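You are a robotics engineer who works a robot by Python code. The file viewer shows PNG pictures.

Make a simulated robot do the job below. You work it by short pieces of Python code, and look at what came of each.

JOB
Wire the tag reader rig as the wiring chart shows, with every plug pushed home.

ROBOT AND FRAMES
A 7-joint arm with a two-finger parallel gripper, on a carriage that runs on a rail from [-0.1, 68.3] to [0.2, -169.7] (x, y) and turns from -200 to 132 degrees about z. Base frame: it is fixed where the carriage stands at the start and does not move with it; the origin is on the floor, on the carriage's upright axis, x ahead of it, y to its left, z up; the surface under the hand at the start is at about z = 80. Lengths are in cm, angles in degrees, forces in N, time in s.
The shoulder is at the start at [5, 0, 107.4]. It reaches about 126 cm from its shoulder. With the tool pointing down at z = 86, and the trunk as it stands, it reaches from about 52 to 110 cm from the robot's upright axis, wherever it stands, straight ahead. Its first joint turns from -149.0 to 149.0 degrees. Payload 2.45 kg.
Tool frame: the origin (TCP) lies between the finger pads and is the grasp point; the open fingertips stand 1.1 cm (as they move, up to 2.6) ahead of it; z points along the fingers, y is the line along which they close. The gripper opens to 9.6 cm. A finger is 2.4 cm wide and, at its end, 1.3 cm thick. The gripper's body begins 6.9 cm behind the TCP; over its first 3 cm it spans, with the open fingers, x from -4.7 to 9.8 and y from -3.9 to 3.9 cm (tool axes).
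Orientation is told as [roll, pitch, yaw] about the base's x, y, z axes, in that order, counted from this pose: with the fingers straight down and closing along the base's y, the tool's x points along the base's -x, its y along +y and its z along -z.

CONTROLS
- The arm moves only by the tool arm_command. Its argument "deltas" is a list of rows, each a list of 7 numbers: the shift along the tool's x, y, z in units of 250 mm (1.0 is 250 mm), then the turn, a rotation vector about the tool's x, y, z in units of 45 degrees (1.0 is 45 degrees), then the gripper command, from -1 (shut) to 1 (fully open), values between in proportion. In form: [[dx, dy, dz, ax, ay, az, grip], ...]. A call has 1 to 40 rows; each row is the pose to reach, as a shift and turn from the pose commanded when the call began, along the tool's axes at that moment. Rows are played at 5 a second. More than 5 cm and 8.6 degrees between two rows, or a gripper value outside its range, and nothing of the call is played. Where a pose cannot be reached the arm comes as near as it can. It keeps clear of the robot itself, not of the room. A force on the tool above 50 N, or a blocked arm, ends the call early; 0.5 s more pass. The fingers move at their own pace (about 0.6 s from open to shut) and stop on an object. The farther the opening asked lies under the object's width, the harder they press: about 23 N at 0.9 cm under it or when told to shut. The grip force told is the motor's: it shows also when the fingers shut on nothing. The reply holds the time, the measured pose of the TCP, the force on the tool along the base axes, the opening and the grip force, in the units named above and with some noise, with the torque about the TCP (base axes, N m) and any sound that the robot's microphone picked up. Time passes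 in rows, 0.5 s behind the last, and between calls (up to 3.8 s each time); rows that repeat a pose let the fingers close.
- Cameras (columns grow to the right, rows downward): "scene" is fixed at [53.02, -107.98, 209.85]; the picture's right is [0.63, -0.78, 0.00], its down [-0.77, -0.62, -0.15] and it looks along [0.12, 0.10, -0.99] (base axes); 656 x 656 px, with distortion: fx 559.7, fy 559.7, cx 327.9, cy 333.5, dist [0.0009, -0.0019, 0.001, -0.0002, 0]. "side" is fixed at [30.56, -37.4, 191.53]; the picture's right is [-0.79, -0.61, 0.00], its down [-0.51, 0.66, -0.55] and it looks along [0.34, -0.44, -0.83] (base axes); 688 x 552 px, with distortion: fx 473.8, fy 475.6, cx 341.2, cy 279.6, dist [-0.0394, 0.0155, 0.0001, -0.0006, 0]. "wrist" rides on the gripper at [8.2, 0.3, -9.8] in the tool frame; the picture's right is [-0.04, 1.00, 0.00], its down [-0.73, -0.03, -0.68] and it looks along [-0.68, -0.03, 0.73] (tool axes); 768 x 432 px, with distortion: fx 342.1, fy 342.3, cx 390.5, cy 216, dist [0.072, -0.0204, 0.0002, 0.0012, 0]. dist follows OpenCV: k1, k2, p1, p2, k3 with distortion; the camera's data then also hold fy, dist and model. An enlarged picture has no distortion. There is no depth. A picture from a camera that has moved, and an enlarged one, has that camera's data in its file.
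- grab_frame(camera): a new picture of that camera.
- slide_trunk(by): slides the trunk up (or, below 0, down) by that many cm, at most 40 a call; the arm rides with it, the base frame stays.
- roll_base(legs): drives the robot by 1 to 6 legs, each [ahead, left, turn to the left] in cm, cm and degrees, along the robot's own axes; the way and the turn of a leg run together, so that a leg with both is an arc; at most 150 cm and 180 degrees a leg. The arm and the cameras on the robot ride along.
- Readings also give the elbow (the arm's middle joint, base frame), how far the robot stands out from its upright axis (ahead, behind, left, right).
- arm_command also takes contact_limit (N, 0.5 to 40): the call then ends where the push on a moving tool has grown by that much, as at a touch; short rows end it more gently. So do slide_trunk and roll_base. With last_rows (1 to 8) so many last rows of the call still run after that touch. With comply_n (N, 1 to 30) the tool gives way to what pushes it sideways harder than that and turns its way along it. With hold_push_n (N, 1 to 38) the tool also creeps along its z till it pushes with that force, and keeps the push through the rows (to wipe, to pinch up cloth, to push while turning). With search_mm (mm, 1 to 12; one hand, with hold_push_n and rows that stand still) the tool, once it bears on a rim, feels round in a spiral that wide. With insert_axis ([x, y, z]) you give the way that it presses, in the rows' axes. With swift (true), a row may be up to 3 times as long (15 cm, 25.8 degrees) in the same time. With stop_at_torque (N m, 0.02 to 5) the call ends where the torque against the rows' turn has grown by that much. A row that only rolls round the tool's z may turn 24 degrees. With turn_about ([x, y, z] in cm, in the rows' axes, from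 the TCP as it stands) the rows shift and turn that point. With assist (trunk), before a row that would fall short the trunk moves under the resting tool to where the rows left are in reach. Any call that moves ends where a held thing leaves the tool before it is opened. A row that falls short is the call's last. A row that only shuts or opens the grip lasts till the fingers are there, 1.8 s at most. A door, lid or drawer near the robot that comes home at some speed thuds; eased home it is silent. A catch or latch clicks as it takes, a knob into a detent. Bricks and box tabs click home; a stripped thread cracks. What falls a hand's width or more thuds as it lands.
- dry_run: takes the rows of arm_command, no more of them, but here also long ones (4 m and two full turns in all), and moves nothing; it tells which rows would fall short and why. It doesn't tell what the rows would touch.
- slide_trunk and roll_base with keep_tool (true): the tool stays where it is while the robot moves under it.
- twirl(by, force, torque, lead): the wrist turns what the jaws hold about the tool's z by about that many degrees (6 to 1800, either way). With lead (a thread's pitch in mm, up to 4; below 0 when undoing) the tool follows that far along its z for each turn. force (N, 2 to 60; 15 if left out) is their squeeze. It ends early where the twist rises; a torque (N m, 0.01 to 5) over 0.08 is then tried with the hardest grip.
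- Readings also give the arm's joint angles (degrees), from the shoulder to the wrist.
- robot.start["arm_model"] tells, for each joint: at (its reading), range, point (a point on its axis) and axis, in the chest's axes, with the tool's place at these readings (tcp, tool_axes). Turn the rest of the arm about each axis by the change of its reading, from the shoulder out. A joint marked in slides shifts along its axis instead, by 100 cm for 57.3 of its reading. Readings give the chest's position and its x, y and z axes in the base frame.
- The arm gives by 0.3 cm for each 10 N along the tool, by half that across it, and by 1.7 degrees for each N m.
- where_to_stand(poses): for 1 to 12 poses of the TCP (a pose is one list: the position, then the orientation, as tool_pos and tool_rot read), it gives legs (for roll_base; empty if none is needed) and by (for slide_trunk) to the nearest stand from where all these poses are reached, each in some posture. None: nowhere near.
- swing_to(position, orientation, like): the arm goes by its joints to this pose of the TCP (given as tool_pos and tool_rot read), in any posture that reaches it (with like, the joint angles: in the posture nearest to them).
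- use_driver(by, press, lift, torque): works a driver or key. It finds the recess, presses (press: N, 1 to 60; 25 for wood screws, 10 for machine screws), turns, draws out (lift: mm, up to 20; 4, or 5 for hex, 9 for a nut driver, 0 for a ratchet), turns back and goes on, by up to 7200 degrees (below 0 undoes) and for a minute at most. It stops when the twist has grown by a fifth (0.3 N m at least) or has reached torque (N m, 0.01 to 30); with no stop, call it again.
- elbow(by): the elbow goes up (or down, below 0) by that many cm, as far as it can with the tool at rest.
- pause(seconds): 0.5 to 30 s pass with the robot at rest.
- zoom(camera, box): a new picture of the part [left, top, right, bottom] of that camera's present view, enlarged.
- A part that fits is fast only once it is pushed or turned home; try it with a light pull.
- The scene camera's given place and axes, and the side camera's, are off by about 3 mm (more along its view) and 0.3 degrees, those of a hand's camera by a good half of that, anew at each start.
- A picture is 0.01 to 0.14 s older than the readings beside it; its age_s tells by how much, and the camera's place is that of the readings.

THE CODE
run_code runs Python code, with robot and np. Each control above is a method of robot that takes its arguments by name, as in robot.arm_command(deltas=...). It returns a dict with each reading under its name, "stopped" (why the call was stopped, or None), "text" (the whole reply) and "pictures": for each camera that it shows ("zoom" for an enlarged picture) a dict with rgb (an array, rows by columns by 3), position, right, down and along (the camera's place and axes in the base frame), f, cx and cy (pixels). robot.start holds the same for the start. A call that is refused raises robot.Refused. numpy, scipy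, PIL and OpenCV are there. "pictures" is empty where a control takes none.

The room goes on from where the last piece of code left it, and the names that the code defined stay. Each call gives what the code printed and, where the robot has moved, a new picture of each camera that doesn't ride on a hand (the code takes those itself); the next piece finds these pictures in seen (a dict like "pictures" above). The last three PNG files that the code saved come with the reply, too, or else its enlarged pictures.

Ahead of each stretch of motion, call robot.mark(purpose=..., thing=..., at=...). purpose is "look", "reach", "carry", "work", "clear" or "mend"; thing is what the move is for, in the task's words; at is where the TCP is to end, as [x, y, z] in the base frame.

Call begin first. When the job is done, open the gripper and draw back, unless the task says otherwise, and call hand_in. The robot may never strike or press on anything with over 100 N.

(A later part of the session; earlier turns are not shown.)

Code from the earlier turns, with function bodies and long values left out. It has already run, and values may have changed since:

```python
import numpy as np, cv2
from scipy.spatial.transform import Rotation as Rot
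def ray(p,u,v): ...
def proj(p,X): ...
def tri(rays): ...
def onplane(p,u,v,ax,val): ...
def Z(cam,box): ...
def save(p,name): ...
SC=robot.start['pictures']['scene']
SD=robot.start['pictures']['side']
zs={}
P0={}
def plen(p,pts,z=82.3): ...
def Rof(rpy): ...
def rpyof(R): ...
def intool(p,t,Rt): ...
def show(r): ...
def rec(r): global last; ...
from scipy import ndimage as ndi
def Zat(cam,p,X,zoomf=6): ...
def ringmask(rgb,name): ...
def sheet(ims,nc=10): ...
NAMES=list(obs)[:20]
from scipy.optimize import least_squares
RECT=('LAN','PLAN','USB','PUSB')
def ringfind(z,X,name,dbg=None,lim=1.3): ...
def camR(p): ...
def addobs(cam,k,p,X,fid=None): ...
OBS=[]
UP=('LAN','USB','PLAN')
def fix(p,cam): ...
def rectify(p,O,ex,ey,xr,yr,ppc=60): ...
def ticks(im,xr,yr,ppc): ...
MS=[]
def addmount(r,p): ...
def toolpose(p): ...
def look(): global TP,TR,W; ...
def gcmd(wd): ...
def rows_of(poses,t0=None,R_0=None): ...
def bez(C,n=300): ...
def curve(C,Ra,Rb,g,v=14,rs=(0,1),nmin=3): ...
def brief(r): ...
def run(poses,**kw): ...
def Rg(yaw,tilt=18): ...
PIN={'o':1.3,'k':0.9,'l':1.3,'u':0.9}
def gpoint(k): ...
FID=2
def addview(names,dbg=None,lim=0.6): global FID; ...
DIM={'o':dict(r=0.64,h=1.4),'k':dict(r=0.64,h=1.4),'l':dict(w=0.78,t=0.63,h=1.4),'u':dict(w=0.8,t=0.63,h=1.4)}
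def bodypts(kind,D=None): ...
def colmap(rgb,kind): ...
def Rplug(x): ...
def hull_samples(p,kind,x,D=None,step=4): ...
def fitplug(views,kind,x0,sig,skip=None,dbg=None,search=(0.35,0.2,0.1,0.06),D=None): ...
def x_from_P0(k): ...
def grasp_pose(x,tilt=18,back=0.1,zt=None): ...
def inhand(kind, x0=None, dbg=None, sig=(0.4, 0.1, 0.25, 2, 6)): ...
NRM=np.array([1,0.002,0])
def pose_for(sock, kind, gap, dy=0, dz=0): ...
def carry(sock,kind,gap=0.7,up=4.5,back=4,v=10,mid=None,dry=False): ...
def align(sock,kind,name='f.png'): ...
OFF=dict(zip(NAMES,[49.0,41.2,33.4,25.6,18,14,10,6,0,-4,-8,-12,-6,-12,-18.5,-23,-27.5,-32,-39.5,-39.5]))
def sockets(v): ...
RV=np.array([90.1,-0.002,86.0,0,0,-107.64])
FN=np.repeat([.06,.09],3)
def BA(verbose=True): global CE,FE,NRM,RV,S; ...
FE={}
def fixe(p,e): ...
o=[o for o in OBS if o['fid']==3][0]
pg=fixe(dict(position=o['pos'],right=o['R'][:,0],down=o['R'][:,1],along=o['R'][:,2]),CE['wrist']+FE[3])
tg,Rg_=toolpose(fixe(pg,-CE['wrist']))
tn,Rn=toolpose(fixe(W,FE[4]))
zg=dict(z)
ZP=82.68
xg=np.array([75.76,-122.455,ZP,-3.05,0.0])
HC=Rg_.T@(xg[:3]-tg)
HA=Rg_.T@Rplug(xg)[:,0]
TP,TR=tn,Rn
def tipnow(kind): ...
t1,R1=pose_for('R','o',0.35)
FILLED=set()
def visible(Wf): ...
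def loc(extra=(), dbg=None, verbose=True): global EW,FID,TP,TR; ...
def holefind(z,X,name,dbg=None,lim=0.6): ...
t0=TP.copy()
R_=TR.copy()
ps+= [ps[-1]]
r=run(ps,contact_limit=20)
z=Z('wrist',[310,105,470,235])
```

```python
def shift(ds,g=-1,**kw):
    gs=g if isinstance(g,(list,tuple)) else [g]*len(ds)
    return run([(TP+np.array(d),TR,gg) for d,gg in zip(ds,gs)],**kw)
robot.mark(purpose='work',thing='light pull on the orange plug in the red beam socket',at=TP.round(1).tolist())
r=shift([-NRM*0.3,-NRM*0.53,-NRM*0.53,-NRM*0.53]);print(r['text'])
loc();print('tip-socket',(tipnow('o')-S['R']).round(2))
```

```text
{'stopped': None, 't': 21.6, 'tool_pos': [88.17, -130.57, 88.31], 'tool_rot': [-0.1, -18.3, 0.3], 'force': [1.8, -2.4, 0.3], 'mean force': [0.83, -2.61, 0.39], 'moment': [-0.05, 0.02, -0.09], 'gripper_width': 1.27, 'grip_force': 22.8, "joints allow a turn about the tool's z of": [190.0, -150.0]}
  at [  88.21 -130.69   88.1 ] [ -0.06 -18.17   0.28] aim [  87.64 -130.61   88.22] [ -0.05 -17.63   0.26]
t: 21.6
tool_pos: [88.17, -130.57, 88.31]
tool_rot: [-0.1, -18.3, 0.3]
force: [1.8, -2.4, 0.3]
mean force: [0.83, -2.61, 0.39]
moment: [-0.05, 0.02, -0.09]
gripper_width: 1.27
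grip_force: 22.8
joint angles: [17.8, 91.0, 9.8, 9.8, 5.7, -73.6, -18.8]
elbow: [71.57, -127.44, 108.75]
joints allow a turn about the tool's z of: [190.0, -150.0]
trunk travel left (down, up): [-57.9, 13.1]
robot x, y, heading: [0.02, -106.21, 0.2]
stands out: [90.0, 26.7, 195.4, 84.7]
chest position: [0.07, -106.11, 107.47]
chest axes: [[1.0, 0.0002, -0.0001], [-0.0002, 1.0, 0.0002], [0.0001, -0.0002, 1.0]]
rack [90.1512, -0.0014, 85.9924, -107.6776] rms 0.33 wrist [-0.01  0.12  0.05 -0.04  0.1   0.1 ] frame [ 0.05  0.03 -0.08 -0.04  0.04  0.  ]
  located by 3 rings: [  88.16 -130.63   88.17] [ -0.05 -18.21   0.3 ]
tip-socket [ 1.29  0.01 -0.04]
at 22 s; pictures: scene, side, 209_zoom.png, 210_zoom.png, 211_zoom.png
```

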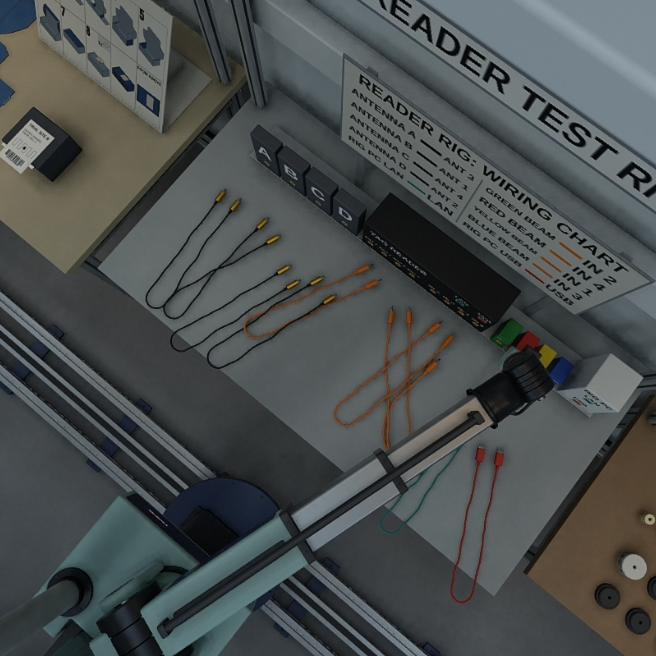

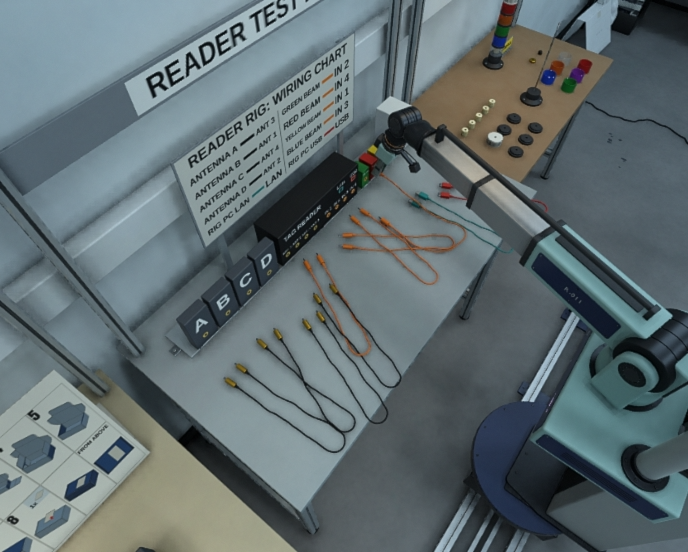

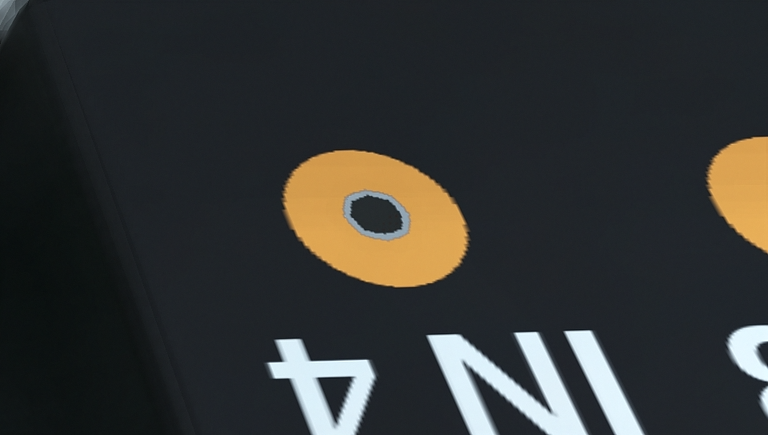

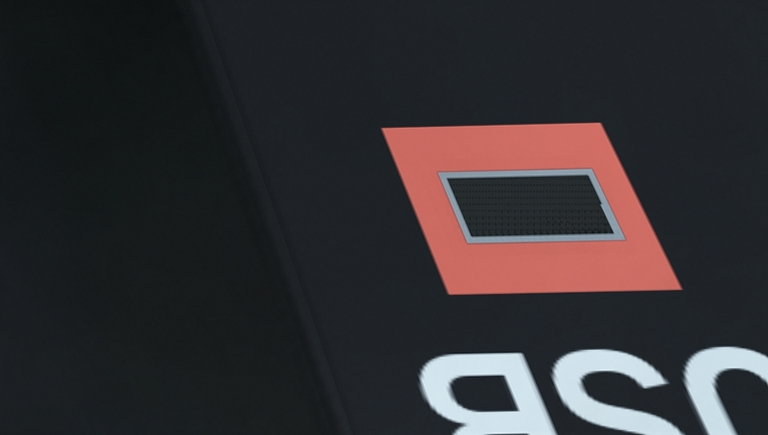

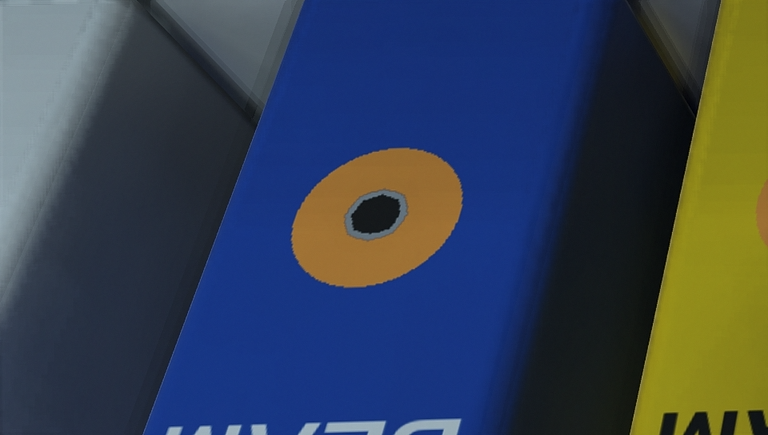

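```python
OBS=[o for o in OBS if o['fid'] not in(6,7)];BA()
def loc(extra=(),keep=False,dbg=None,verbose=True):
    global FID,TP,TR,EW
    Wf=fix(W,'wrist');new=[]
    for k in visible(Wf)+list(extra):
        dist=np.dot(S[k]-Wf['position'],Wf['along']);zf=float(np.clip(432/(342/dist*4.2),1.5,6))
        z=Zat('wrist',Wf,S[k],zf)
        Xc,sc=(holefind if k in extra else ringfind)(z,S[k],k,dbg=dbg,lim=0.5)
        if np.linalg.norm(Xc-S[k])<0.42 and sc>(12 if k in extra else 25): addobs('wrist',k,z,Xc,fid=FID);new.append(OBS.pop())
    e=np.zeros(6);rr=[]
    if new:
        def res(e):
            out=[]
            for o in new:
                ee=e+CE['wrist'];c=o['R'].T@(S[o['k']]-o['pos'])-ee[:3];c=c-np.cross(np.radians(ee[3:]),c)
                out+=list((c[:2]/c[2]-o['xy'])*c[2]/0.01)
            return np.r_[out,e/FN]
        so=least_squares(res,e,loss='soft_l1',f_scale=2.0);e=so.x;rr=np.hypot(*so.fun[:-6].reshape(-1,2).T)
        if keep and len(new)>=3:
            OBS.extend([o for o,q in zip(new,rr) if q<3]);FE[FID]=e;BA(verbose);e=FE[FID];FID+=1
    EW=CE['wrist']+e;TP,TR=toolpose(fixe(W,e))
    if verbose: print('  located by',{o['k']:round(float(q),1) for o,q in zip(new,rr)},e.round(2),'->',TP.round(2),rpyof(TR).round(2))
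PL={k:x_from_P0(k) for k in P0}
for k in PL: PL[k][2]=ZP
def survey(k,cams=('scene','side'),dbg=None,x0=None):
    x0=PL[k] if x0 is None else np.array(x0,float);x0[2]=ZP;x0[4]=0
    vs=[fix(Zat(c,fix({'scene':SC,'side':SD}[c],c),x0[:3]),c) for c in cams]
    x,e,n=fitplug(vs,k[0],x0,[1,1,0.05,15,2],dbg=dbg,search=(0.5,0.35,0.2,0.1,0.06));print('survey',k,x.round(2),'moved',(x-PL[k])[[0,1,3]].round(2),round(e,2),n)
    PL[k]=x;return x
OPEN={'o':2.6,'k':2.6,'l':2.9,'u':2.9}
def release(what,kind,rise=2.6):
    d=np.array([-0.3,0,1])*rise;g=gcmd(OPEN[kind])
    robot.mark(purpose='clear',thing=what,at=(TP+d).round(1).tolist())
    return shift([d*0,d*0.15,d*0.55,d*0.9,d],g)
ZT=84.95
def gpose(x,tilt=18,back=0.1):
    R=Rg(x[3],tilt);G=x[:3]-Rplug(x)[:,0]*back
    zt=ZT-(1.2*np.sin(np.radians(18))+2.6*np.cos(np.radians(18)))+(1.2*np.sin(np.radians(tilt))+2.6*np.cos(np.radians(tilt)))
    return G-R[:,2]*((zt-G[2])/-R[2,2]),R
def reach(k,what,tilt=18,h=3.0,top=None,v=15,wd=None,mid=None):
    t,R=gpose(PL[k],tilt);t1=t-R[:,2]*h
    robot.mark(purpose='reach',thing=what,at=t.round(1).tolist())
    top=TP[2]+0.5 if top is None else top
    a=TP+(t1-TP)*0.3;a[2]=top;b=t1-R[:,2]*((top-t1[2])/-R[2,2])
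    C=[TP,a]+([] if mid is None else list(mid))+[b,t1]
    return run(curve(C,TR,R,gcmd(wd or OPEN[k[0]]),v=v,rs=(0,0.85)))
def inspect_plug(k,tilt=18,wd=None,keep=True,off=0.0,back=0.1):
    loc(keep=keep);x0=PL[k].copy();x0[2]=ZP;x0[4]=0
    z=fixe(Zat('wrist',fixe(W,EW),x0[:3],3.2),EW);dbg=[]
    x,e,n=fitplug([z],k[0],x0,[.6,.6,0.04,8,1.5],dbg=dbg);print('plug',k,x.round(2),'vs',(x-PL[k]).round(2),round(e,2),n)
    PL[k]=x;t,R=gpose(x,tilt,back);im=dbg[0];wd=wd or OPEN[k[0]];t=t+R[:,1]*off
    for s in(-1,1):
        q=[t+R@[a,s*b,2.55] for a,b in((1.2,wd/2),(1.2,wd/2+1.3),(-1.2,wd/2+1.3),(-1.2,wd/2))]
        cv2.polylines(im,[proj(z,q).round().astype(np.int32)],True,(255,255,0),1)
    save(np.vstack([W['rgb'],im[:,:768]]),'w.png')
survey('o3b')
r=release('orange plug in the red beam socket','o')
r=reach('o3b','orange cable plug for the green beam')
inspect_plug('o3b')
```

```text
rack [90.1136, -0.0016, 85.997, -107.6586] rms 0.33 wrist [-0.01  0.09  0.05 -0.03  0.1   0.09] frame [ 0.07  0.04 -0.03 -0.05  0.06  0.01]
survey o3b [  83.95 -117.38   82.69   -3.57   -0.03] moved [-0.04  0.09 -0.71] 0.19 176
{'stopped': None, 't': 23.2, 'tool_pos': [87.22, -130.67, 90.83], 'tool_rot': [-0.1, -18.3, 0.3], 'force': [0.4, 0.0, 0.6], 'moment': [0.0, 0.01, -0.01], 'gripper_width': 2.58, 'grip_force': 0.1, "joints allow a turn about the tool's z of": [190.0, -150.0]}
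  at [  87.25 -130.62   90.83] [ -0.18 -18.19   0.3 ] aim [  87.38 -130.63   90.77] [ -0.05 -18.21   0.3 ]
{'stopped': None, 't': 25.1, 'tool_pos': [82.23, -117.16, 87.72], 'tool_rot': [0.0, -18.1, -3.2], 'force': [-0.5, 0.4, 0.2], 'moment': [0.0, -0.01, 0.03], 'gripper_width': 2.58, 'grip_force': 0.1, "joints allow a turn about the tool's z of": [170.0, -160.0]}
  at [  82.23 -117.17   87.6 ] [  0.09 -18.14  -3.47] aim [  82.19 -117.27   87.8 ] [  0.   -18.    -3.57]
rack [90.1227, -0.0016, 85.9933, -107.6588] rms 0.32 wrist [-0.01  0.1   0.05 -0.03  0.1   0.08] frame [-0.    0.04 -0.01 -0.03  0.01 -0.04]
  located by {'ANT4': 0.1, 'IN1': 0.1, 'Y': 0.1, 'Bl': 0.0} [-0.    0.04 -0.01 -0.03  0.01 -0.04] -> [  82.24 -117.17   87.65] [  0.06 -18.17  -3.44]
plug o3b [  83.93 -117.38   82.69   -3.6     0.77] vs [-0.02 -0.    0.   -0.03  0.79] 0.1 80
at 25 s; pictures: scene, side, w.png
```

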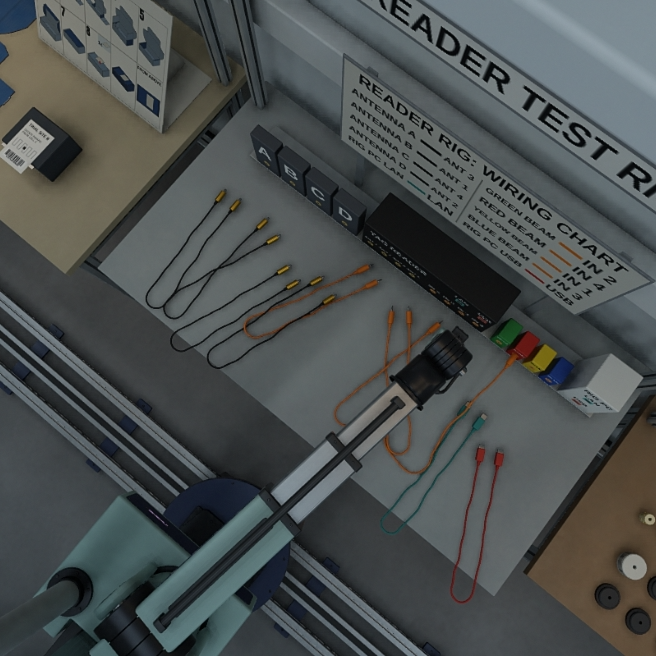

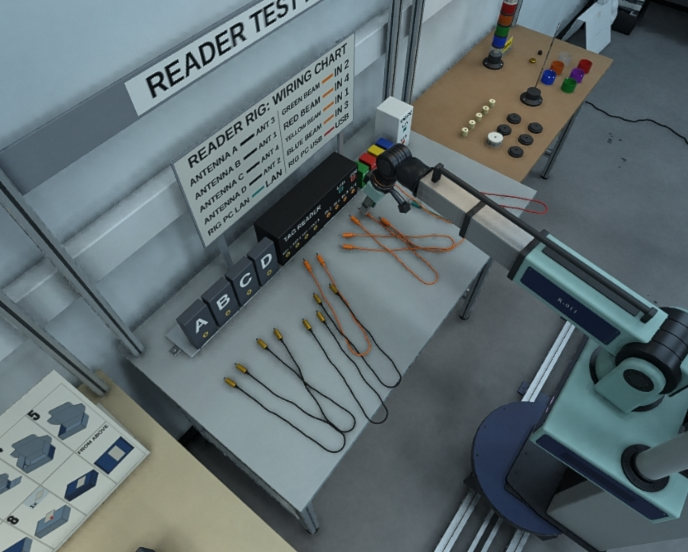

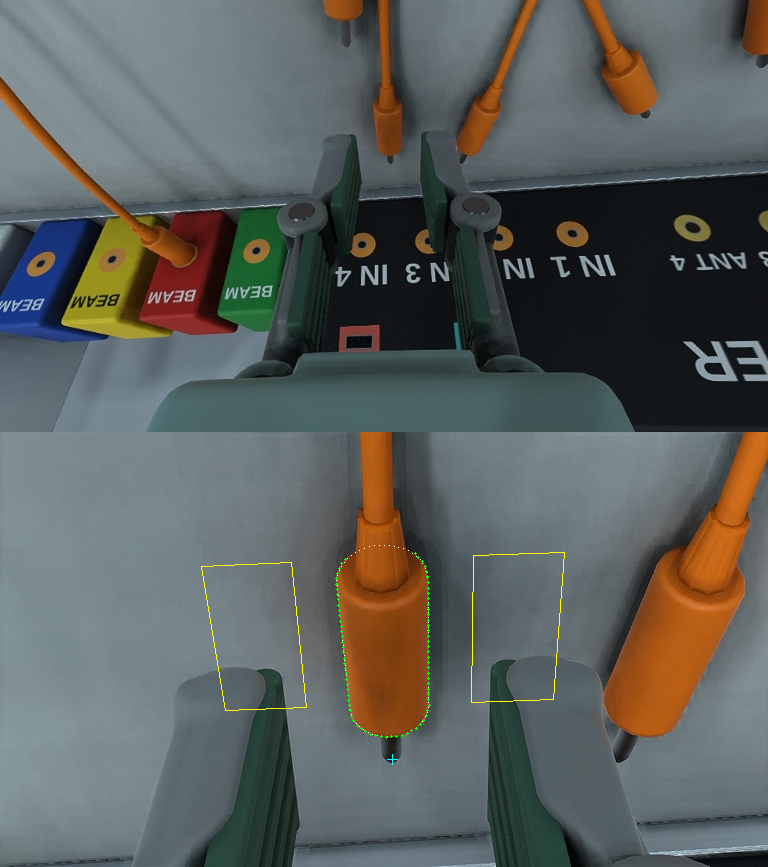

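```python
def grasp(k,tilt=18,wd=None,off=0.0,back=0.1,dz=0):
    global HC,HA
    t,R=gpose(PL[k],tilt,back);t=t+R[:,1]*off+[0,0,dz];g=gcmd(wd or OPEN[k[0]])
    ps=[(TP+(t-TP)*s+((t-TP)-R[:,2]*((t-TP)@R[:,2]))*(min(1,2*s)-s),R,g) for s in(0.15,0.32,0.49,0.66,0.8,0.91,0.97,1)]+[(t,R,-1)]*2
    r=run(ps,contact_limit=4)
    if r['stopped']: print('STOPPED',r['stopped']);save(W,'w.png');return False
    return seat(k)
def seat(k):
    global HC,HA,ZH
    loc(verbose=False);x0=PL[k].copy()
    C=x0[:3]-TR[:,1]*((x0[:3]-TP)@TR[:,1]+0.03);x0[:3]=C;x0[3]=rpyof(TR)[2];x0[4]*=0.5
    ZH=Z('wrist',[310,105,470,215]);z=fixe(ZH,EW);dbg=[]
    x,e,n=fitplug([z],k[0],x0,[.3,.05,.03,.5,.7],dbg=dbg,search=(0.25,0.15,0.08,0.05))
    HC=TR.T@(x[:3]-TP);HA=TR.T@Rplug(x)[:,0];print('in hand',x.round(2),'fit',round(e,2),n,HC.round(2),HA.round(3),'width',last['gripper_width'])
    save(dbg[0],'h.png')
    return abs(last['gripper_width']-{'o':1.27,'k':1.27,'l':1.55,'u':1.57}[k[0]])<0.15 and e<1.2
def check(sock,kind,keep=True):
    dbg=[];loc(extra=[sock],keep=keep,dbg=dbg)
    z=fixe(Z('wrist',[310,105,470,215]),EW);im=np.clip(z['rgb']*1.3,0,255).astype(np.uint8).copy()
    C=TP+TR@HC;a=TR@HA;x=np.r_[C,np.degrees(np.arctan2(a[1],a[0])),np.degrees(np.arcsin(a[2]))]
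    x2,e,n=fitplug([z],kind,x,[.3,.05,.03,.5,.7],search=(0.12,0.08,0.05));print('slip',(x2-x).round(2),round(e,2))
    for _,u,_ in hull_samples(z,kind,x,step=5): cv2.circle(im,tuple(int(round(q)) for q in u),0,(255,255,255),-1)
    tip=tipnow(kind);hit=tip+a*((S[sock]-tip)@NRM)/(a@NRM)
    for X,c in((tip,(0,255,255)),(S[sock],(255,255,255)),(hit,(255,0,255))): cv2.drawMarker(im,tuple(int(round(q)) for q in proj(z,X)),c,0,13,1)
    print('tip-socket',(tip-S[sock]).round(2),'plug yaw,pitch',x[3:].round(1))
    save(np.vstack([W['rgb'],im[:,:768]]),'w.png')
def goto(sock,kind,what,**kw):
    robot.mark(purpose='carry',thing=what,at=pose_for(sock,kind,-PIN[kind])[0].round(1).tolist())
    r=carry(sock,kind,**kw);check(sock,kind);return r
if grasp('o3b'): goto('G','o','orange cable plug to the green beam socket')
```

```text
{'stopped': None, 't': 27.7, 'tool_pos': [83.13, -117.39, 85.32], 'tool_rot': [0.2, -18.0, -3.9], 'force': [-0.2, 0.2, 1.4], 'mean force': [0.17, -0.06, 0.92], 'moment': [0.0, -0.01, -0.01], 'gripper_width': 1.25, 'grip_force': 22.9, "joints allow a turn about the tool's z of": [170.0, -160.0]}
  at [  83.18 -117.48   85.17] [ -0.   -18.09  -3.89] aim [  83.1  -117.33   84.95] [  0.  -18.   -3.6]
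in hand [  83.97 -117.54   82.69   -4.06    0.64] fit 1.04 77 [-0.1  -0.05  2.62] [-0.954 -0.003  0.299] width 1.25
{'stopped': None, 't': 29.8, 'tool_pos': [85.86, -126.09, 88.52], 'tool_rot': [-0.2, -17.1, 0.4], 'force': [0.1, -0.3, 0.9], 'moment': [0.05, 0.02, 0.01], 'gripper_width': 1.25, 'grip_force': 23.1, "joints allow a turn about the tool's z of": [180.0, -150.0]}
  at [  85.88 -125.92   88.34] [ -0.17 -16.91   0.48] aim [  85.88 -126.11   88.46] [ -0.   -17.41   0.26]
rack [90.1313, -0.0018, 85.9896, -107.6443] rms 0.32 wrist [-0.01  0.11  0.05 -0.05  0.1   0.08] frame [-0.06  0.06 -0.05 -0.09 -0.06  0.04]
  located by {'IN2': 0.5, 'IN3': 0.4, 'IN4': 0.5, 'LAN': 0.9, 'USB': 0.5, 'Y': 0.3, 'Bl': 0.2, 'G': 0.3} [-0.06  0.06 -0.05 -0.09 -0.06  0.04] -> [  85.87 -125.99   88.44] [ -0.17 -17.     0.41]
slip [-0.    0.    0.   -0.05  0.26] 0.99
tip-socket [-0.74  0.1  -0.05] plug yaw,pitch [ 0.2 -0.4]
at 30 s; pictures: scene, side, h.png, w.png
```

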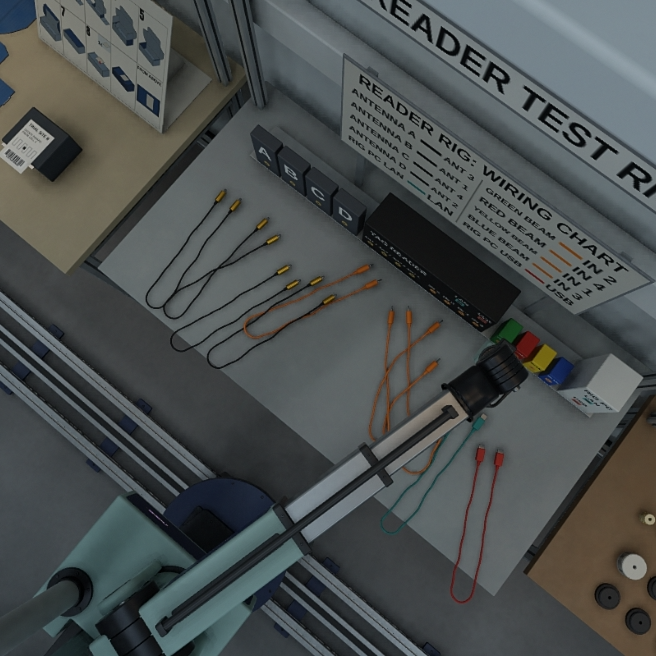

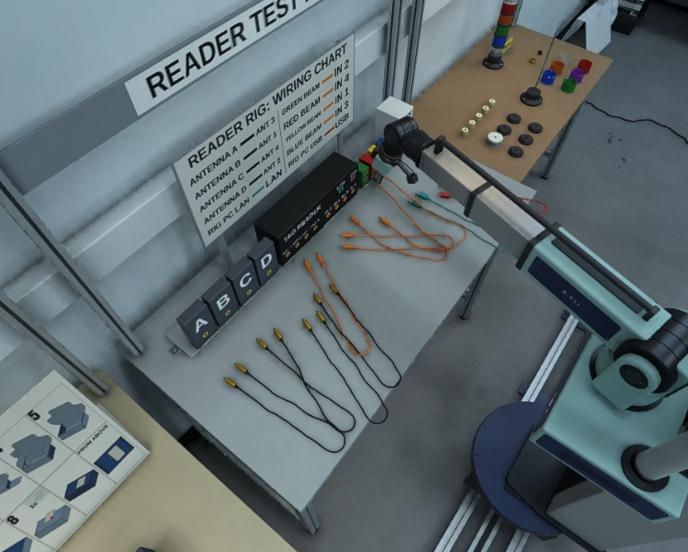

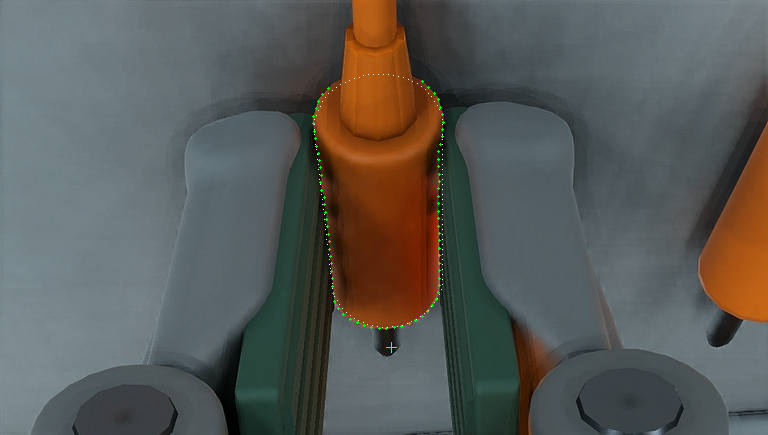

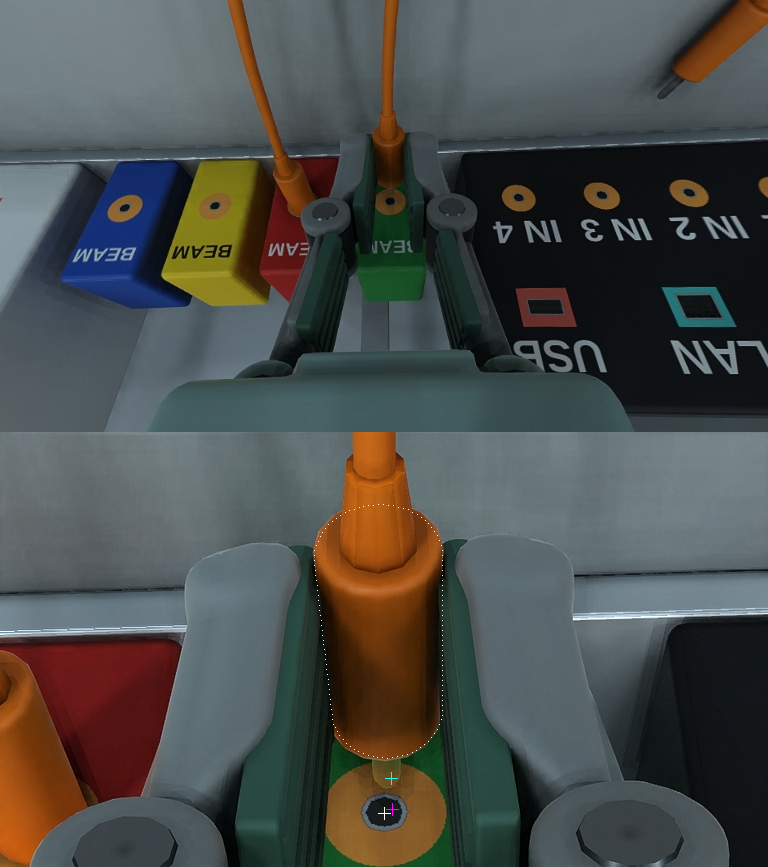

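```python
def refit(kind,zraw,sig=(.3,.12,.03,2.5,.7),dbg=None):
    global HC,HA
    z=dict(zraw);Wc=fixe(W,EW);z.update({k:Wc[k] for k in('position','right','down','along')})
    C=TP+TR@HC;a=TR@HA;x=np.r_[C,np.degrees(np.arctan2(a[1],a[0])),np.degrees(np.arcsin(a[2]))]
    x2,e,n=fitplug([z],kind,x,sig,search=(0.15,0.08,0.05),dbg=dbg);print('refit',(x2-x).round(2),round(e,2),n)
    HC=TR.T@(x2[:3]-TP);HA=TR.T@Rplug(x2)[:,0]
dbg=[];refit('o',ZH,dbg=dbg);save(dbg[0],'h.png');print(HC.round(2),HA.round(3),(tipnow('o')-S['G']).round(2))
```

```text
refit [ 0.04 -0.01 -0.   -0.5   0.22] 1.02 77
[-0.13 -0.06  2.63] [-0.955 -0.011  0.296] [-0.7   0.07 -0.04]
at 30 s; pictures: h.png
```

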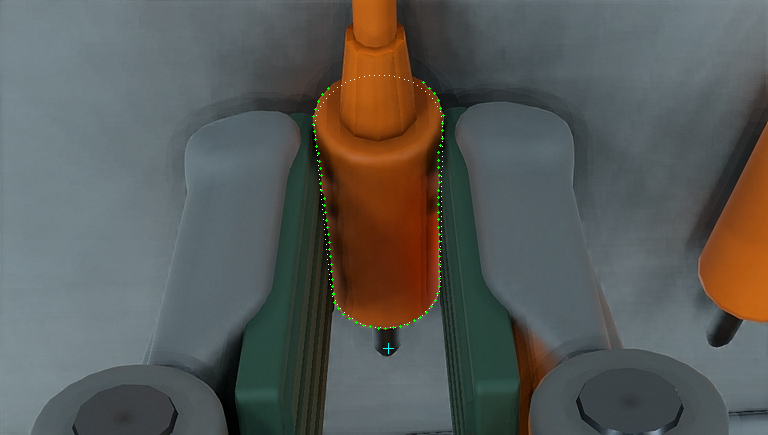

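```python
DIM['o']['r']=0.65;DIM['k']['r']=0.65
def depth(sock,kind):
    loc(verbose=False);d=tipnow(kind)-S[sock];print('  tip-socket',d.round(2),'home at',PIN[kind]);return d[0]
def insert(sock,kind,what,over=0.55,limit=18,dy=0,dz=0):
    L=PIN[kind];robot.mark(purpose='work',thing=what,at=pose_for(sock,kind,-L)[0].round(1).tolist())
    g0=-(tipnow(kind)-S[sock])[0]
    gs=[g0-0.12,g0-0.3]+list(np.arange(g0-0.48,-L-over+0.1,-0.22))+[-L-over,-L-over]
    ps=[(*pose_for(sock,kind,g,dy,dz),-1) for g in gs]
    r=run(ps,contact_limit=limit);FILLED.add(sock);d=depth(sock,kind)
    z=Z('wrist',[310,105,470,235]);save(z,'f.png')
    return r,d
def pull(sock,kind,what,N=3.5):
    f=-last.get('mean force',last['force'])[0];b=(max(f,0)+N)/18.5
    robot.mark(purpose='work',thing='light pull on '+what,at=TP.round(1).tolist())
    r=shift([-NRM*b*0.6,-NRM*b,-NRM*b,-NRM*b]);return r,depth(sock,kind)
r,d=insert('G','o','push the orange plug home in the green beam socket')
if r.get('heard') and d>1.15: r,d=pull('G','o','the orange plug in the green beam socket')
```

```text
{'stopped': None, 't': 32.6, 'tool_pos': [87.96, -126.2, 88.46], 'tool_rot': [0.1, -16.8, 0.8], 'force': [-9.9, 0.4, -0.8], 'moment': [0.01, 0.25, 0.01], 'gripper_width': 1.25, 'grip_force': 23.0, "joints allow a turn about the tool's z of": [180.0, -150.0], 'heard': 'snap'}
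  at [  87.99 -126.12   88.4 ] [  0.16 -16.73   0.77] aim [  88.42 -126.09   88.46] [  0.   -17.19   0.76]
  tip-socket [ 1.38 -0.01 -0.03] home at 1.3
{'stopped': None, 't': 33.6, 'tool_pos': [87.92, -126.2, 88.45], 'tool_rot': [0.1, -17.6, 0.9], 'force': [2.4, -0.2, 0.2], 'mean force': [1.79, -0.71, 0.03], 'moment': [0.01, -0.08, -0.05], 'gripper_width': 1.25, 'grip_force': 22.8, "joints allow a turn about the tool's z of": [180.0, -150.0]}
  at [  88.03 -126.02   88.35] [  0.1  -17.52   0.69] aim [  87.24 -126.12   88.46] [  0.19 -16.75   0.75]
  tip-socket [ 1.38 -0.01  0.01] home at 1.3
at 34 s; pictures: scene, side, f.png
```

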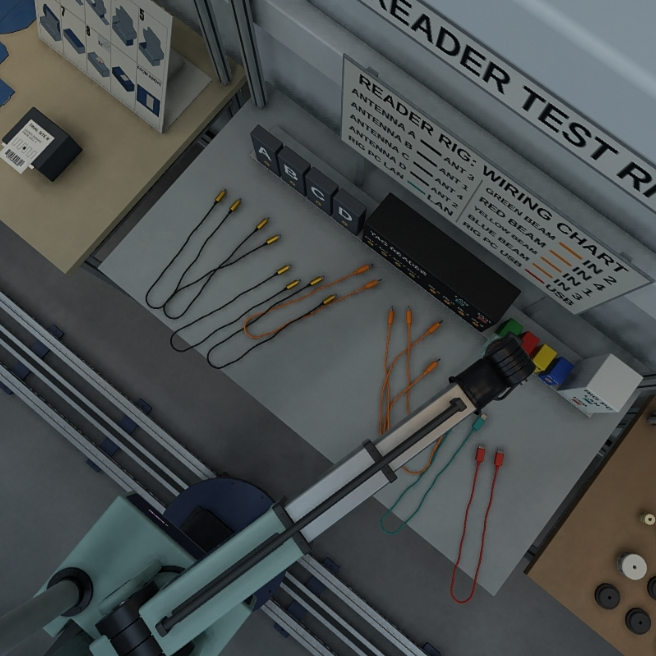

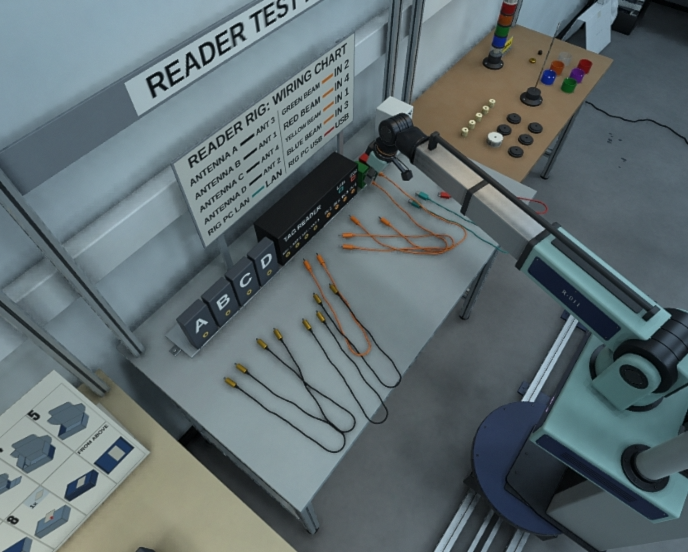

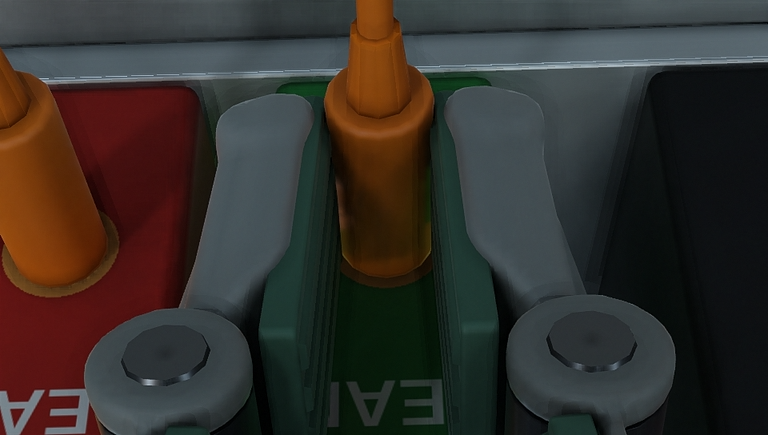

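```python
dbg=[]
for k in['o4a','o3a','o2b','o2a']: survey(k)
save(Z('scene',[365,295,505,435]),'a.png');save(Z('side',[330,160,490,288]),'b.png')
```

```text
survey o4a [  76.94 -118.11   82.7    -7.99   -0.41] moved [ 0.05  0.16 -5.1 ] 0.31 177
survey o3a [  84.48 -113.04   82.68  -12.28   -0.06] moved [-0.02  0.06 -0.88] 0.4 176
survey o2b [  82.74 -107.1    82.69   39.55   -0.59] moved [-0.02  0.02 -0.15] 0.44 179
survey o2a [  80.13 -103.88   82.68   30.55    0.08] moved [-0.05 -0.02  0.42] 0.39 178
at 34 s; pictures: a.png, b.png
```

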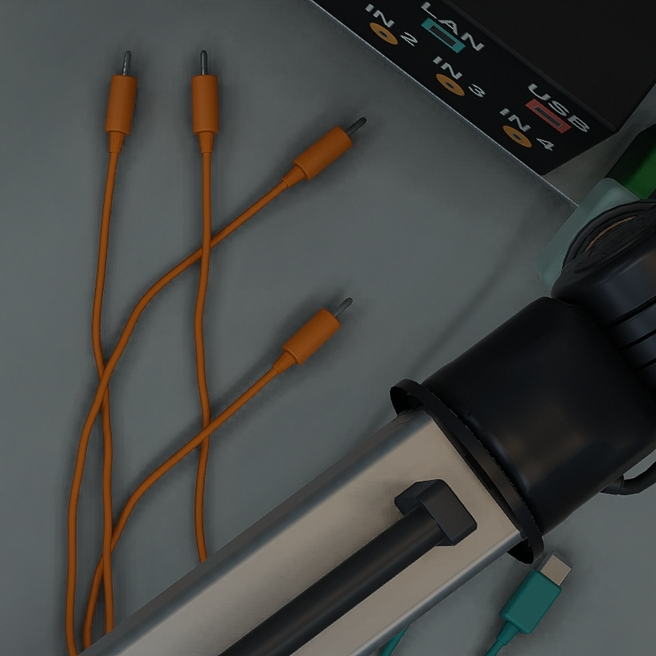

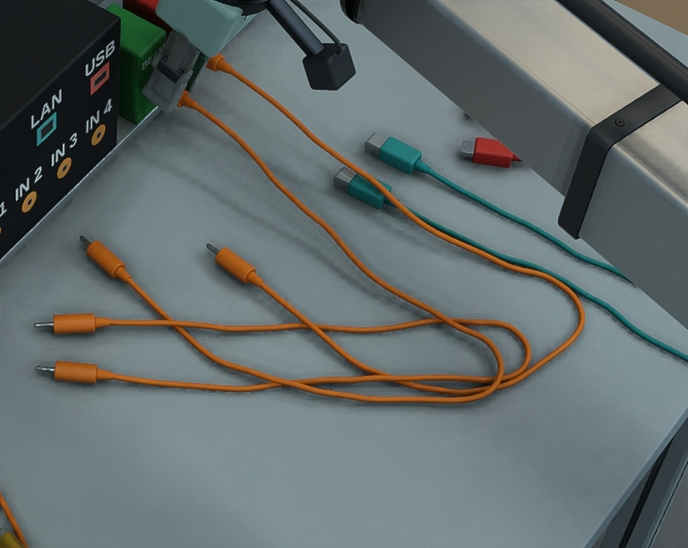

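```python
def grasp(k,tilt=18,wd=None,off=0.0,back=0.1):
    t,R=gpose(PL[k],tilt,back);t=t+R[:,1]*off;g=gcmd(wd or OPEN[k[0]]);d=t-TP;lat=d-R[:,2]*(d@R[:,2])
    ps=[(TP+d*s+lat*(min(1,2*s)-s),R,g) for s in(0.15,0.31,0.47,0.63,0.78,0.89,0.95,1)]+[(t-[0,0,q],R,g) for q in(0.11,0.22,0.33,0.42)]
    ps+=[(t-[0,0,0.36],R,-1)]*2
    r=run(ps,contact_limit=2.5,last_rows=2)
    if TP[2]>t[2]+0.25: print('HIGH');save(W,'w.png');return False
    return seat(k)
def seat(k):
    global HC,HA,ZH
    loc(verbose=False);x0=PL[k].copy()
    C=x0[:3]-TR[:,1]*((x0[:3]-TP)@TR[:,1]+0.04);x0[:3]=C;x0[3]=rpyof(TR)[2];x0[4]*=0.5
    ZH=Z('wrist',[310,105,470,215]);z=fixe(ZH,EW);dbg=[]
    x,e,n=fitplug([z],k[0],x0,[.3,.12,.04,1.5,.7],dbg=dbg,search=(0.25,0.15,0.08,0.05))
    HC=TR.T@(x[:3]-TP);HA=TR.T@Rplug(x)[:,0];print('in hand',x.round(2),'fit',round(e,2),n,HC.round(2),HA.round(3),'width',last['gripper_width'],'tool z',TP[2].round(2))
    save(dbg[0],'h.png')
    return abs(last['gripper_width']-{'o':1.27,'k':1.27,'l':1.55,'u':1.57}[k[0]])<0.15 and e<1.3
r=release('orange plug in the green beam socket','o')
r=reach('o4a','other plug of the red beam cable')
inspect_plug('o4a')
```

```text
{'stopped': None, 't': 35.5, 'tool_pos': [87.03, -126.13, 91.11], 'tool_rot': [0.1, -17.5, 0.7], 'force': [0.0, -0.4, -0.3], 'moment': [0.01, -0.02, -0.03], 'gripper_width': 2.56, 'grip_force': 0.0, "joints allow a turn about the tool's z of": [180.0, -150.0]}
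  at [  86.89 -126.08   91.11] [  0.05 -17.51   0.82] aim [  87.15 -126.11   91.05] [  0.1  -17.53   0.72]
{'stopped': None, 't': 37.4, 'tool_pos': [75.19, -118.06, 87.74], 'tool_rot': [-0.1, -18.0, -7.7], 'force': [0.4, 0.0, 1.0], 'moment': [-0.01, -0.01, 0.0], 'gripper_width': 2.56, 'grip_force': 0.0, "joints allow a turn about the tool's z of": [170.0, -170.0]}
  at [  75.31 -118.01   87.88] [ -0.03 -18.03  -7.79] aim [  75.2  -117.87   87.8 ] [  0.   -18.    -7.99]
rack [90.1075, -0.0018, 85.9951, -107.6446] rms 0.32 wrist [-0.01  0.09  0.04 -0.04  0.11  0.08] frame [ 0.01 -0.09  0.03  0.09  0.05 -0.02]
  located by {'ANT3': 0.3, 'ANT4': 0.2, 'IN1': 0.3, 'Y': 0.2, 'Bl': 0.1} [ 0.01 -0.09  0.03  0.09  0.05 -0.02] -> [  75.28 -117.98   87.77] [ -0.02 -17.94  -7.74]
plug o4a [  76.94 -118.11   82.67   -8.36   -0.37] vs [-0.01  0.01 -0.03 -0.36  0.04] 0.22 81
at 37 s; pictures: scene, side, w.png
```

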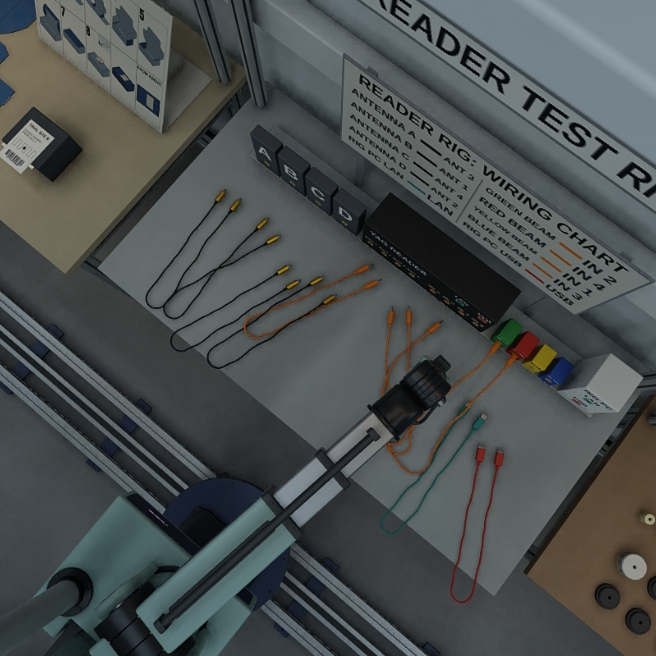

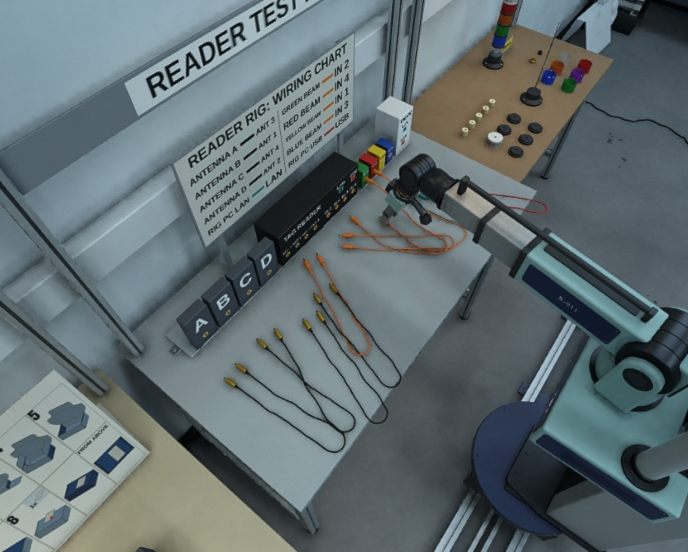

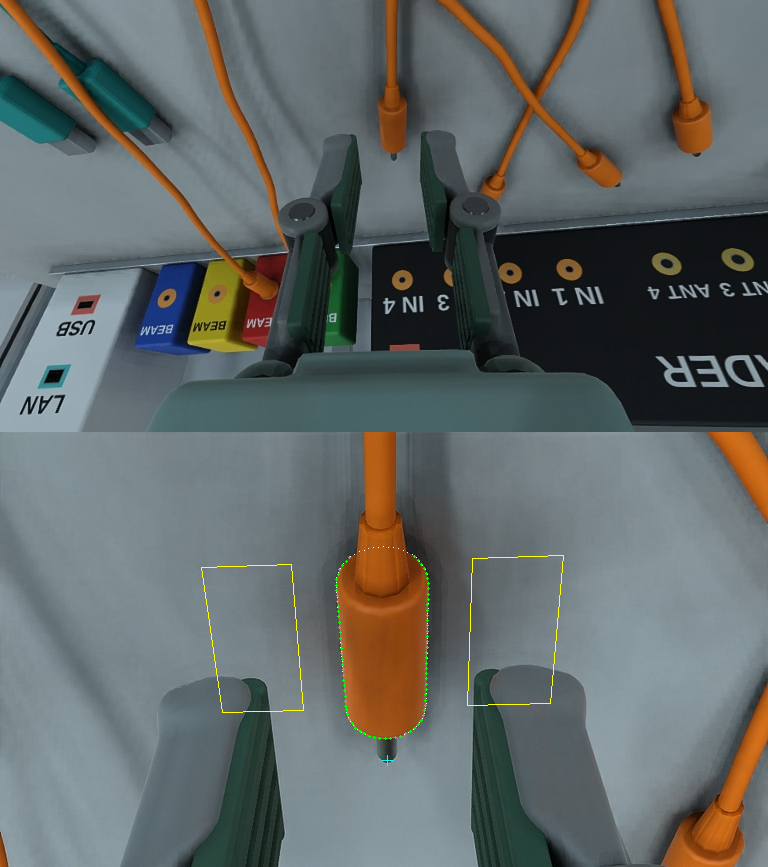

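```python
if grasp('o4a'): goto('IN4','o','red beam cable plug to IN 4')
```

```text
{'stopped': None, 't': 41.2, 'tool_pos': [76.17, -117.86, 84.85], 'tool_rot': [0.0, -17.9, -8.7], 'force': [-1.1, -0.1, 0.5], 'moment': [-0.01, 0.03, 0.0], 'gripper_width': 1.27, 'grip_force': 22.7, "joints allow a turn about the tool's z of": [170.0, -170.0], 'a touch in row 12; it went on from row 13': ''}
  at [  76.16 -117.91   84.8 ] [ -0.01 -17.77  -8.64] aim [  76.11 -117.99   84.59] [  0.   -18.    -8.36]
in hand [  76.99 -118.09   82.66   -8.63   -0.23] fit 0.52 74 [-0.23 -0.05  2.37] [-0.951  0.001  0.309] width 1.27 tool z 84.85
{'stopped': None, 't': 43.3, 'tool_pos': [85.64, -119.75, 88.32], 'tool_rot': [0.0, -18.3, 0.2], 'force': [-0.1, 0.7, 0.6], 'moment': [0.01, -0.01, 0.01], 'gripper_width': 1.27, 'grip_force': 23.3, "joints allow a turn about the tool's z of": [180.0, -160.0]}
  at [  85.72 -119.78   88.23] [ -0.02 -18.18   0.14] aim [  85.78 -119.6    88.18] [  0.   -18.01   0.08]
rack [90.1231, -0.0015, 85.9929, -107.6598] rms 0.31 wrist [-0.01  0.1   0.04 -0.04  0.1   0.09] frame [ 0.07  0.04 -0.03 -0.02  0.07  0.03]
  located by {'IN1': 0.1, 'IN2': 0.2, 'LAN': 0.6, 'Y': 0.2, 'IN4': 0.2} [ 0.07  0.04 -0.03 -0.02  0.07  0.03] -> [  85.72 -119.69   88.28] [  0.04 -18.21   0.17]
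slip [ 0.02 -0.   -0.   -0.05 -0.07] 0.57
tip-socket [-0.77 -0.07  0.12] plug yaw,pitch [0.2 0.2]
at 43 s; pictures: scene, side, h.png, w.png
```

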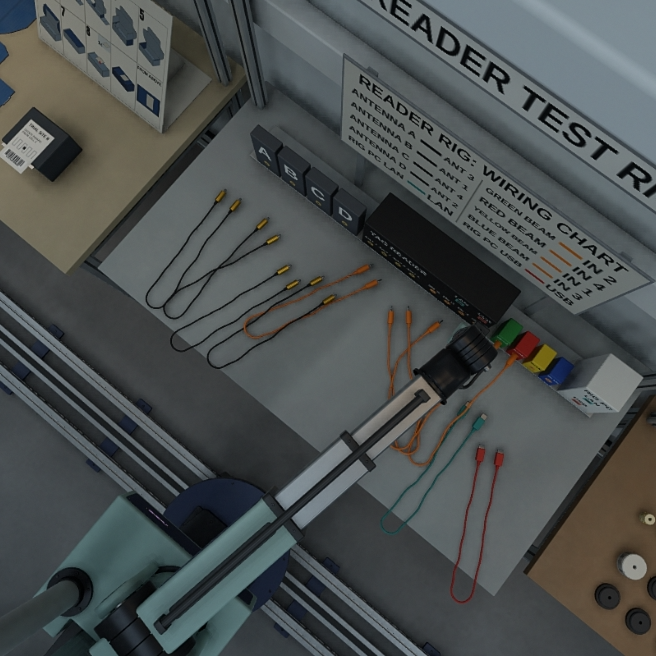

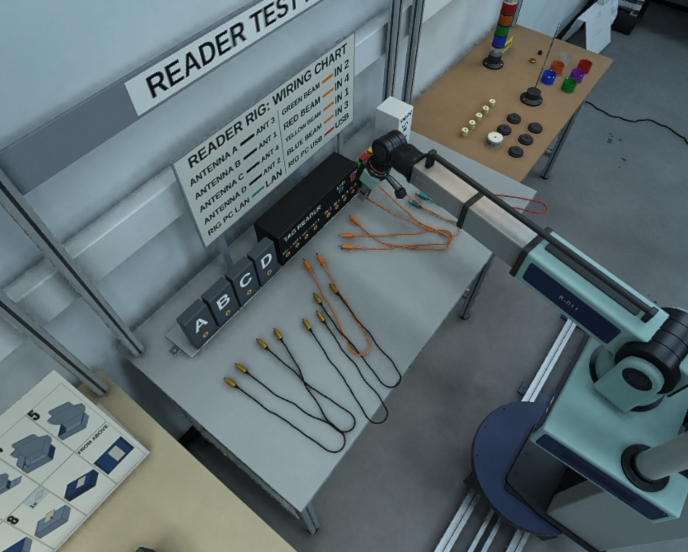

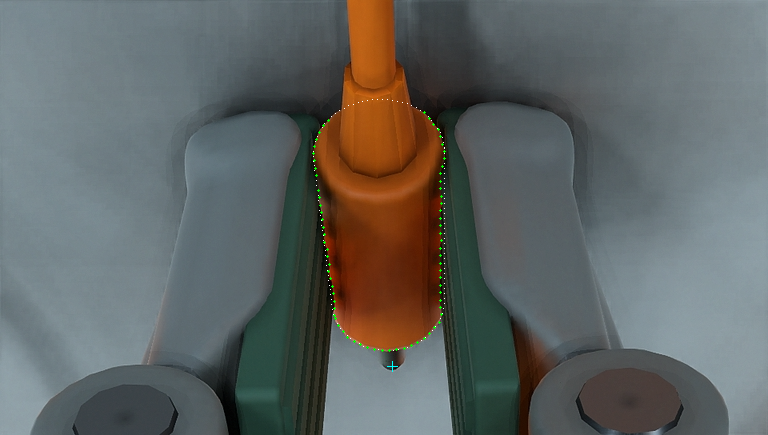

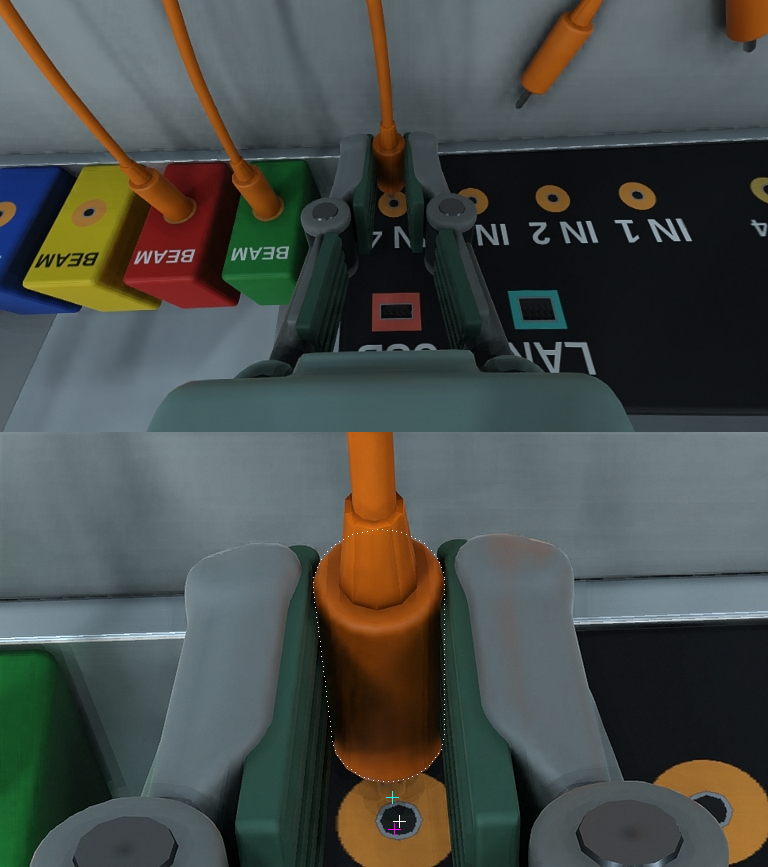

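```python
def home(sock,kind,what,**kw):
    r,d=insert(sock,kind,'push '+what+' home',**kw)
    if not(r.get('heard') and d>PIN[kind]-0.15): print('NOT HOME');return False
    r,d2=pull(sock,kind,what,N=4)
    ok=d2>d-0.08 and r['mean force'][0]>0.7 and not r.get('heard');print('HOLDS' if ok else 'CHECK');return ok
if home('IN4','o','the orange plug in IN 4'):
    survey('o3a')
    release('orange plug in IN 4','o')
    reach('o3a','other plug of the green beam cable');inspect_plug('o3a')
```

```text
{'stopped': None, 't': 46.3, 'tool_pos': [87.95, -119.6, 88.33], 'tool_rot': [0.1, -17.4, 0.0], 'force': [-9.7, -0.8, -0.8], 'moment': [-0.04, 0.2, 0.01], 'gripper_width': 1.27, 'grip_force': 22.9, "joints allow a turn about the tool's z of": [180.0, -160.0], 'heard': 'snap'}
  at [  87.97 -119.69   88.25] [  0.01 -17.42   0.13] aim [  88.34 -119.61   88.18] [ -0.   -18.01   0.08]
  tip-socket [ 1.37  0.02 -0.03] home at 1.3
{'stopped': None, 't': 47.2, 'tool_pos': [87.92, -119.59, 88.28], 'tool_rot': [-0.2, -18.2, 0.0], 'force': [5.1, -2.2, 0.8], 'mean force': [3.19, -1.68, 0.49], 'moment': [-0.01, -0.05, -0.05], 'gripper_width': 1.27, 'grip_force': 23.0, "joints allow a turn about the tool's z of": [180.0, -160.0]}
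  at [  87.9  -119.51   88.08] [ -0.04 -18.27  -0.07] aim [  87.14 -119.6    88.19] [  0.04 -17.4    0.06]
  tip-socket [ 1.37  0.03 -0.03] home at 1.3
HOLDS
survey o3a [  84.51 -112.96   82.68  -13.74   -0.05] moved [ 0.03  0.08 -1.46] 0.42 176
{'stopped': None, 't': 49.3, 'tool_pos': [86.91, -119.54, 90.81], 'tool_rot': [0.3, -18.0, -0.3], 'force': [0.1, -0.1, 0.2], 'moment': [0.02, 0.01, -0.01], 'gripper_width': 2.55, 'grip_force': 0.1, "joints allow a turn about the tool's z of": [180.0, -160.0]}
  at [  86.9  -119.52   90.66] [  0.28 -17.99  -0.09] aim [  87.08 -119.58   90.73] [ -0.08 -18.27  -0.06]
{'stopped': None, 't': 50.7, 'tool_pos': [82.85, -112.66, 87.94], 'tool_rot': [-0.3, -18.1, -13.7], 'force': [-0.5, 0.3, 0.2], 'moment': [0.01, 0.01, 0.0], 'gripper_width': 2.55, 'grip_force': 0.1, "joints allow a turn about the tool's z of": [160.0, -180.0]}
  at [  82.63 -112.8    87.79] [ -0.26 -18.03 -13.6 ] aim [  82.8  -112.55   87.8 ] [ -0.   -18.   -13.74]
  located by {'ANT4': 0.2} [ 0.07  0.08 -0.04 -0.05  0.06  0.04] -> [  82.66 -112.73   87.89] [ -0.2  -18.08 -13.59]
plug o3a [  84.42 -113.03   82.68  -13.69    0.64] vs [-0.09 -0.07 -0.01  0.05  0.7 ] 0.33 81
at 51 s; pictures: scene, side, f.png, w.png
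```

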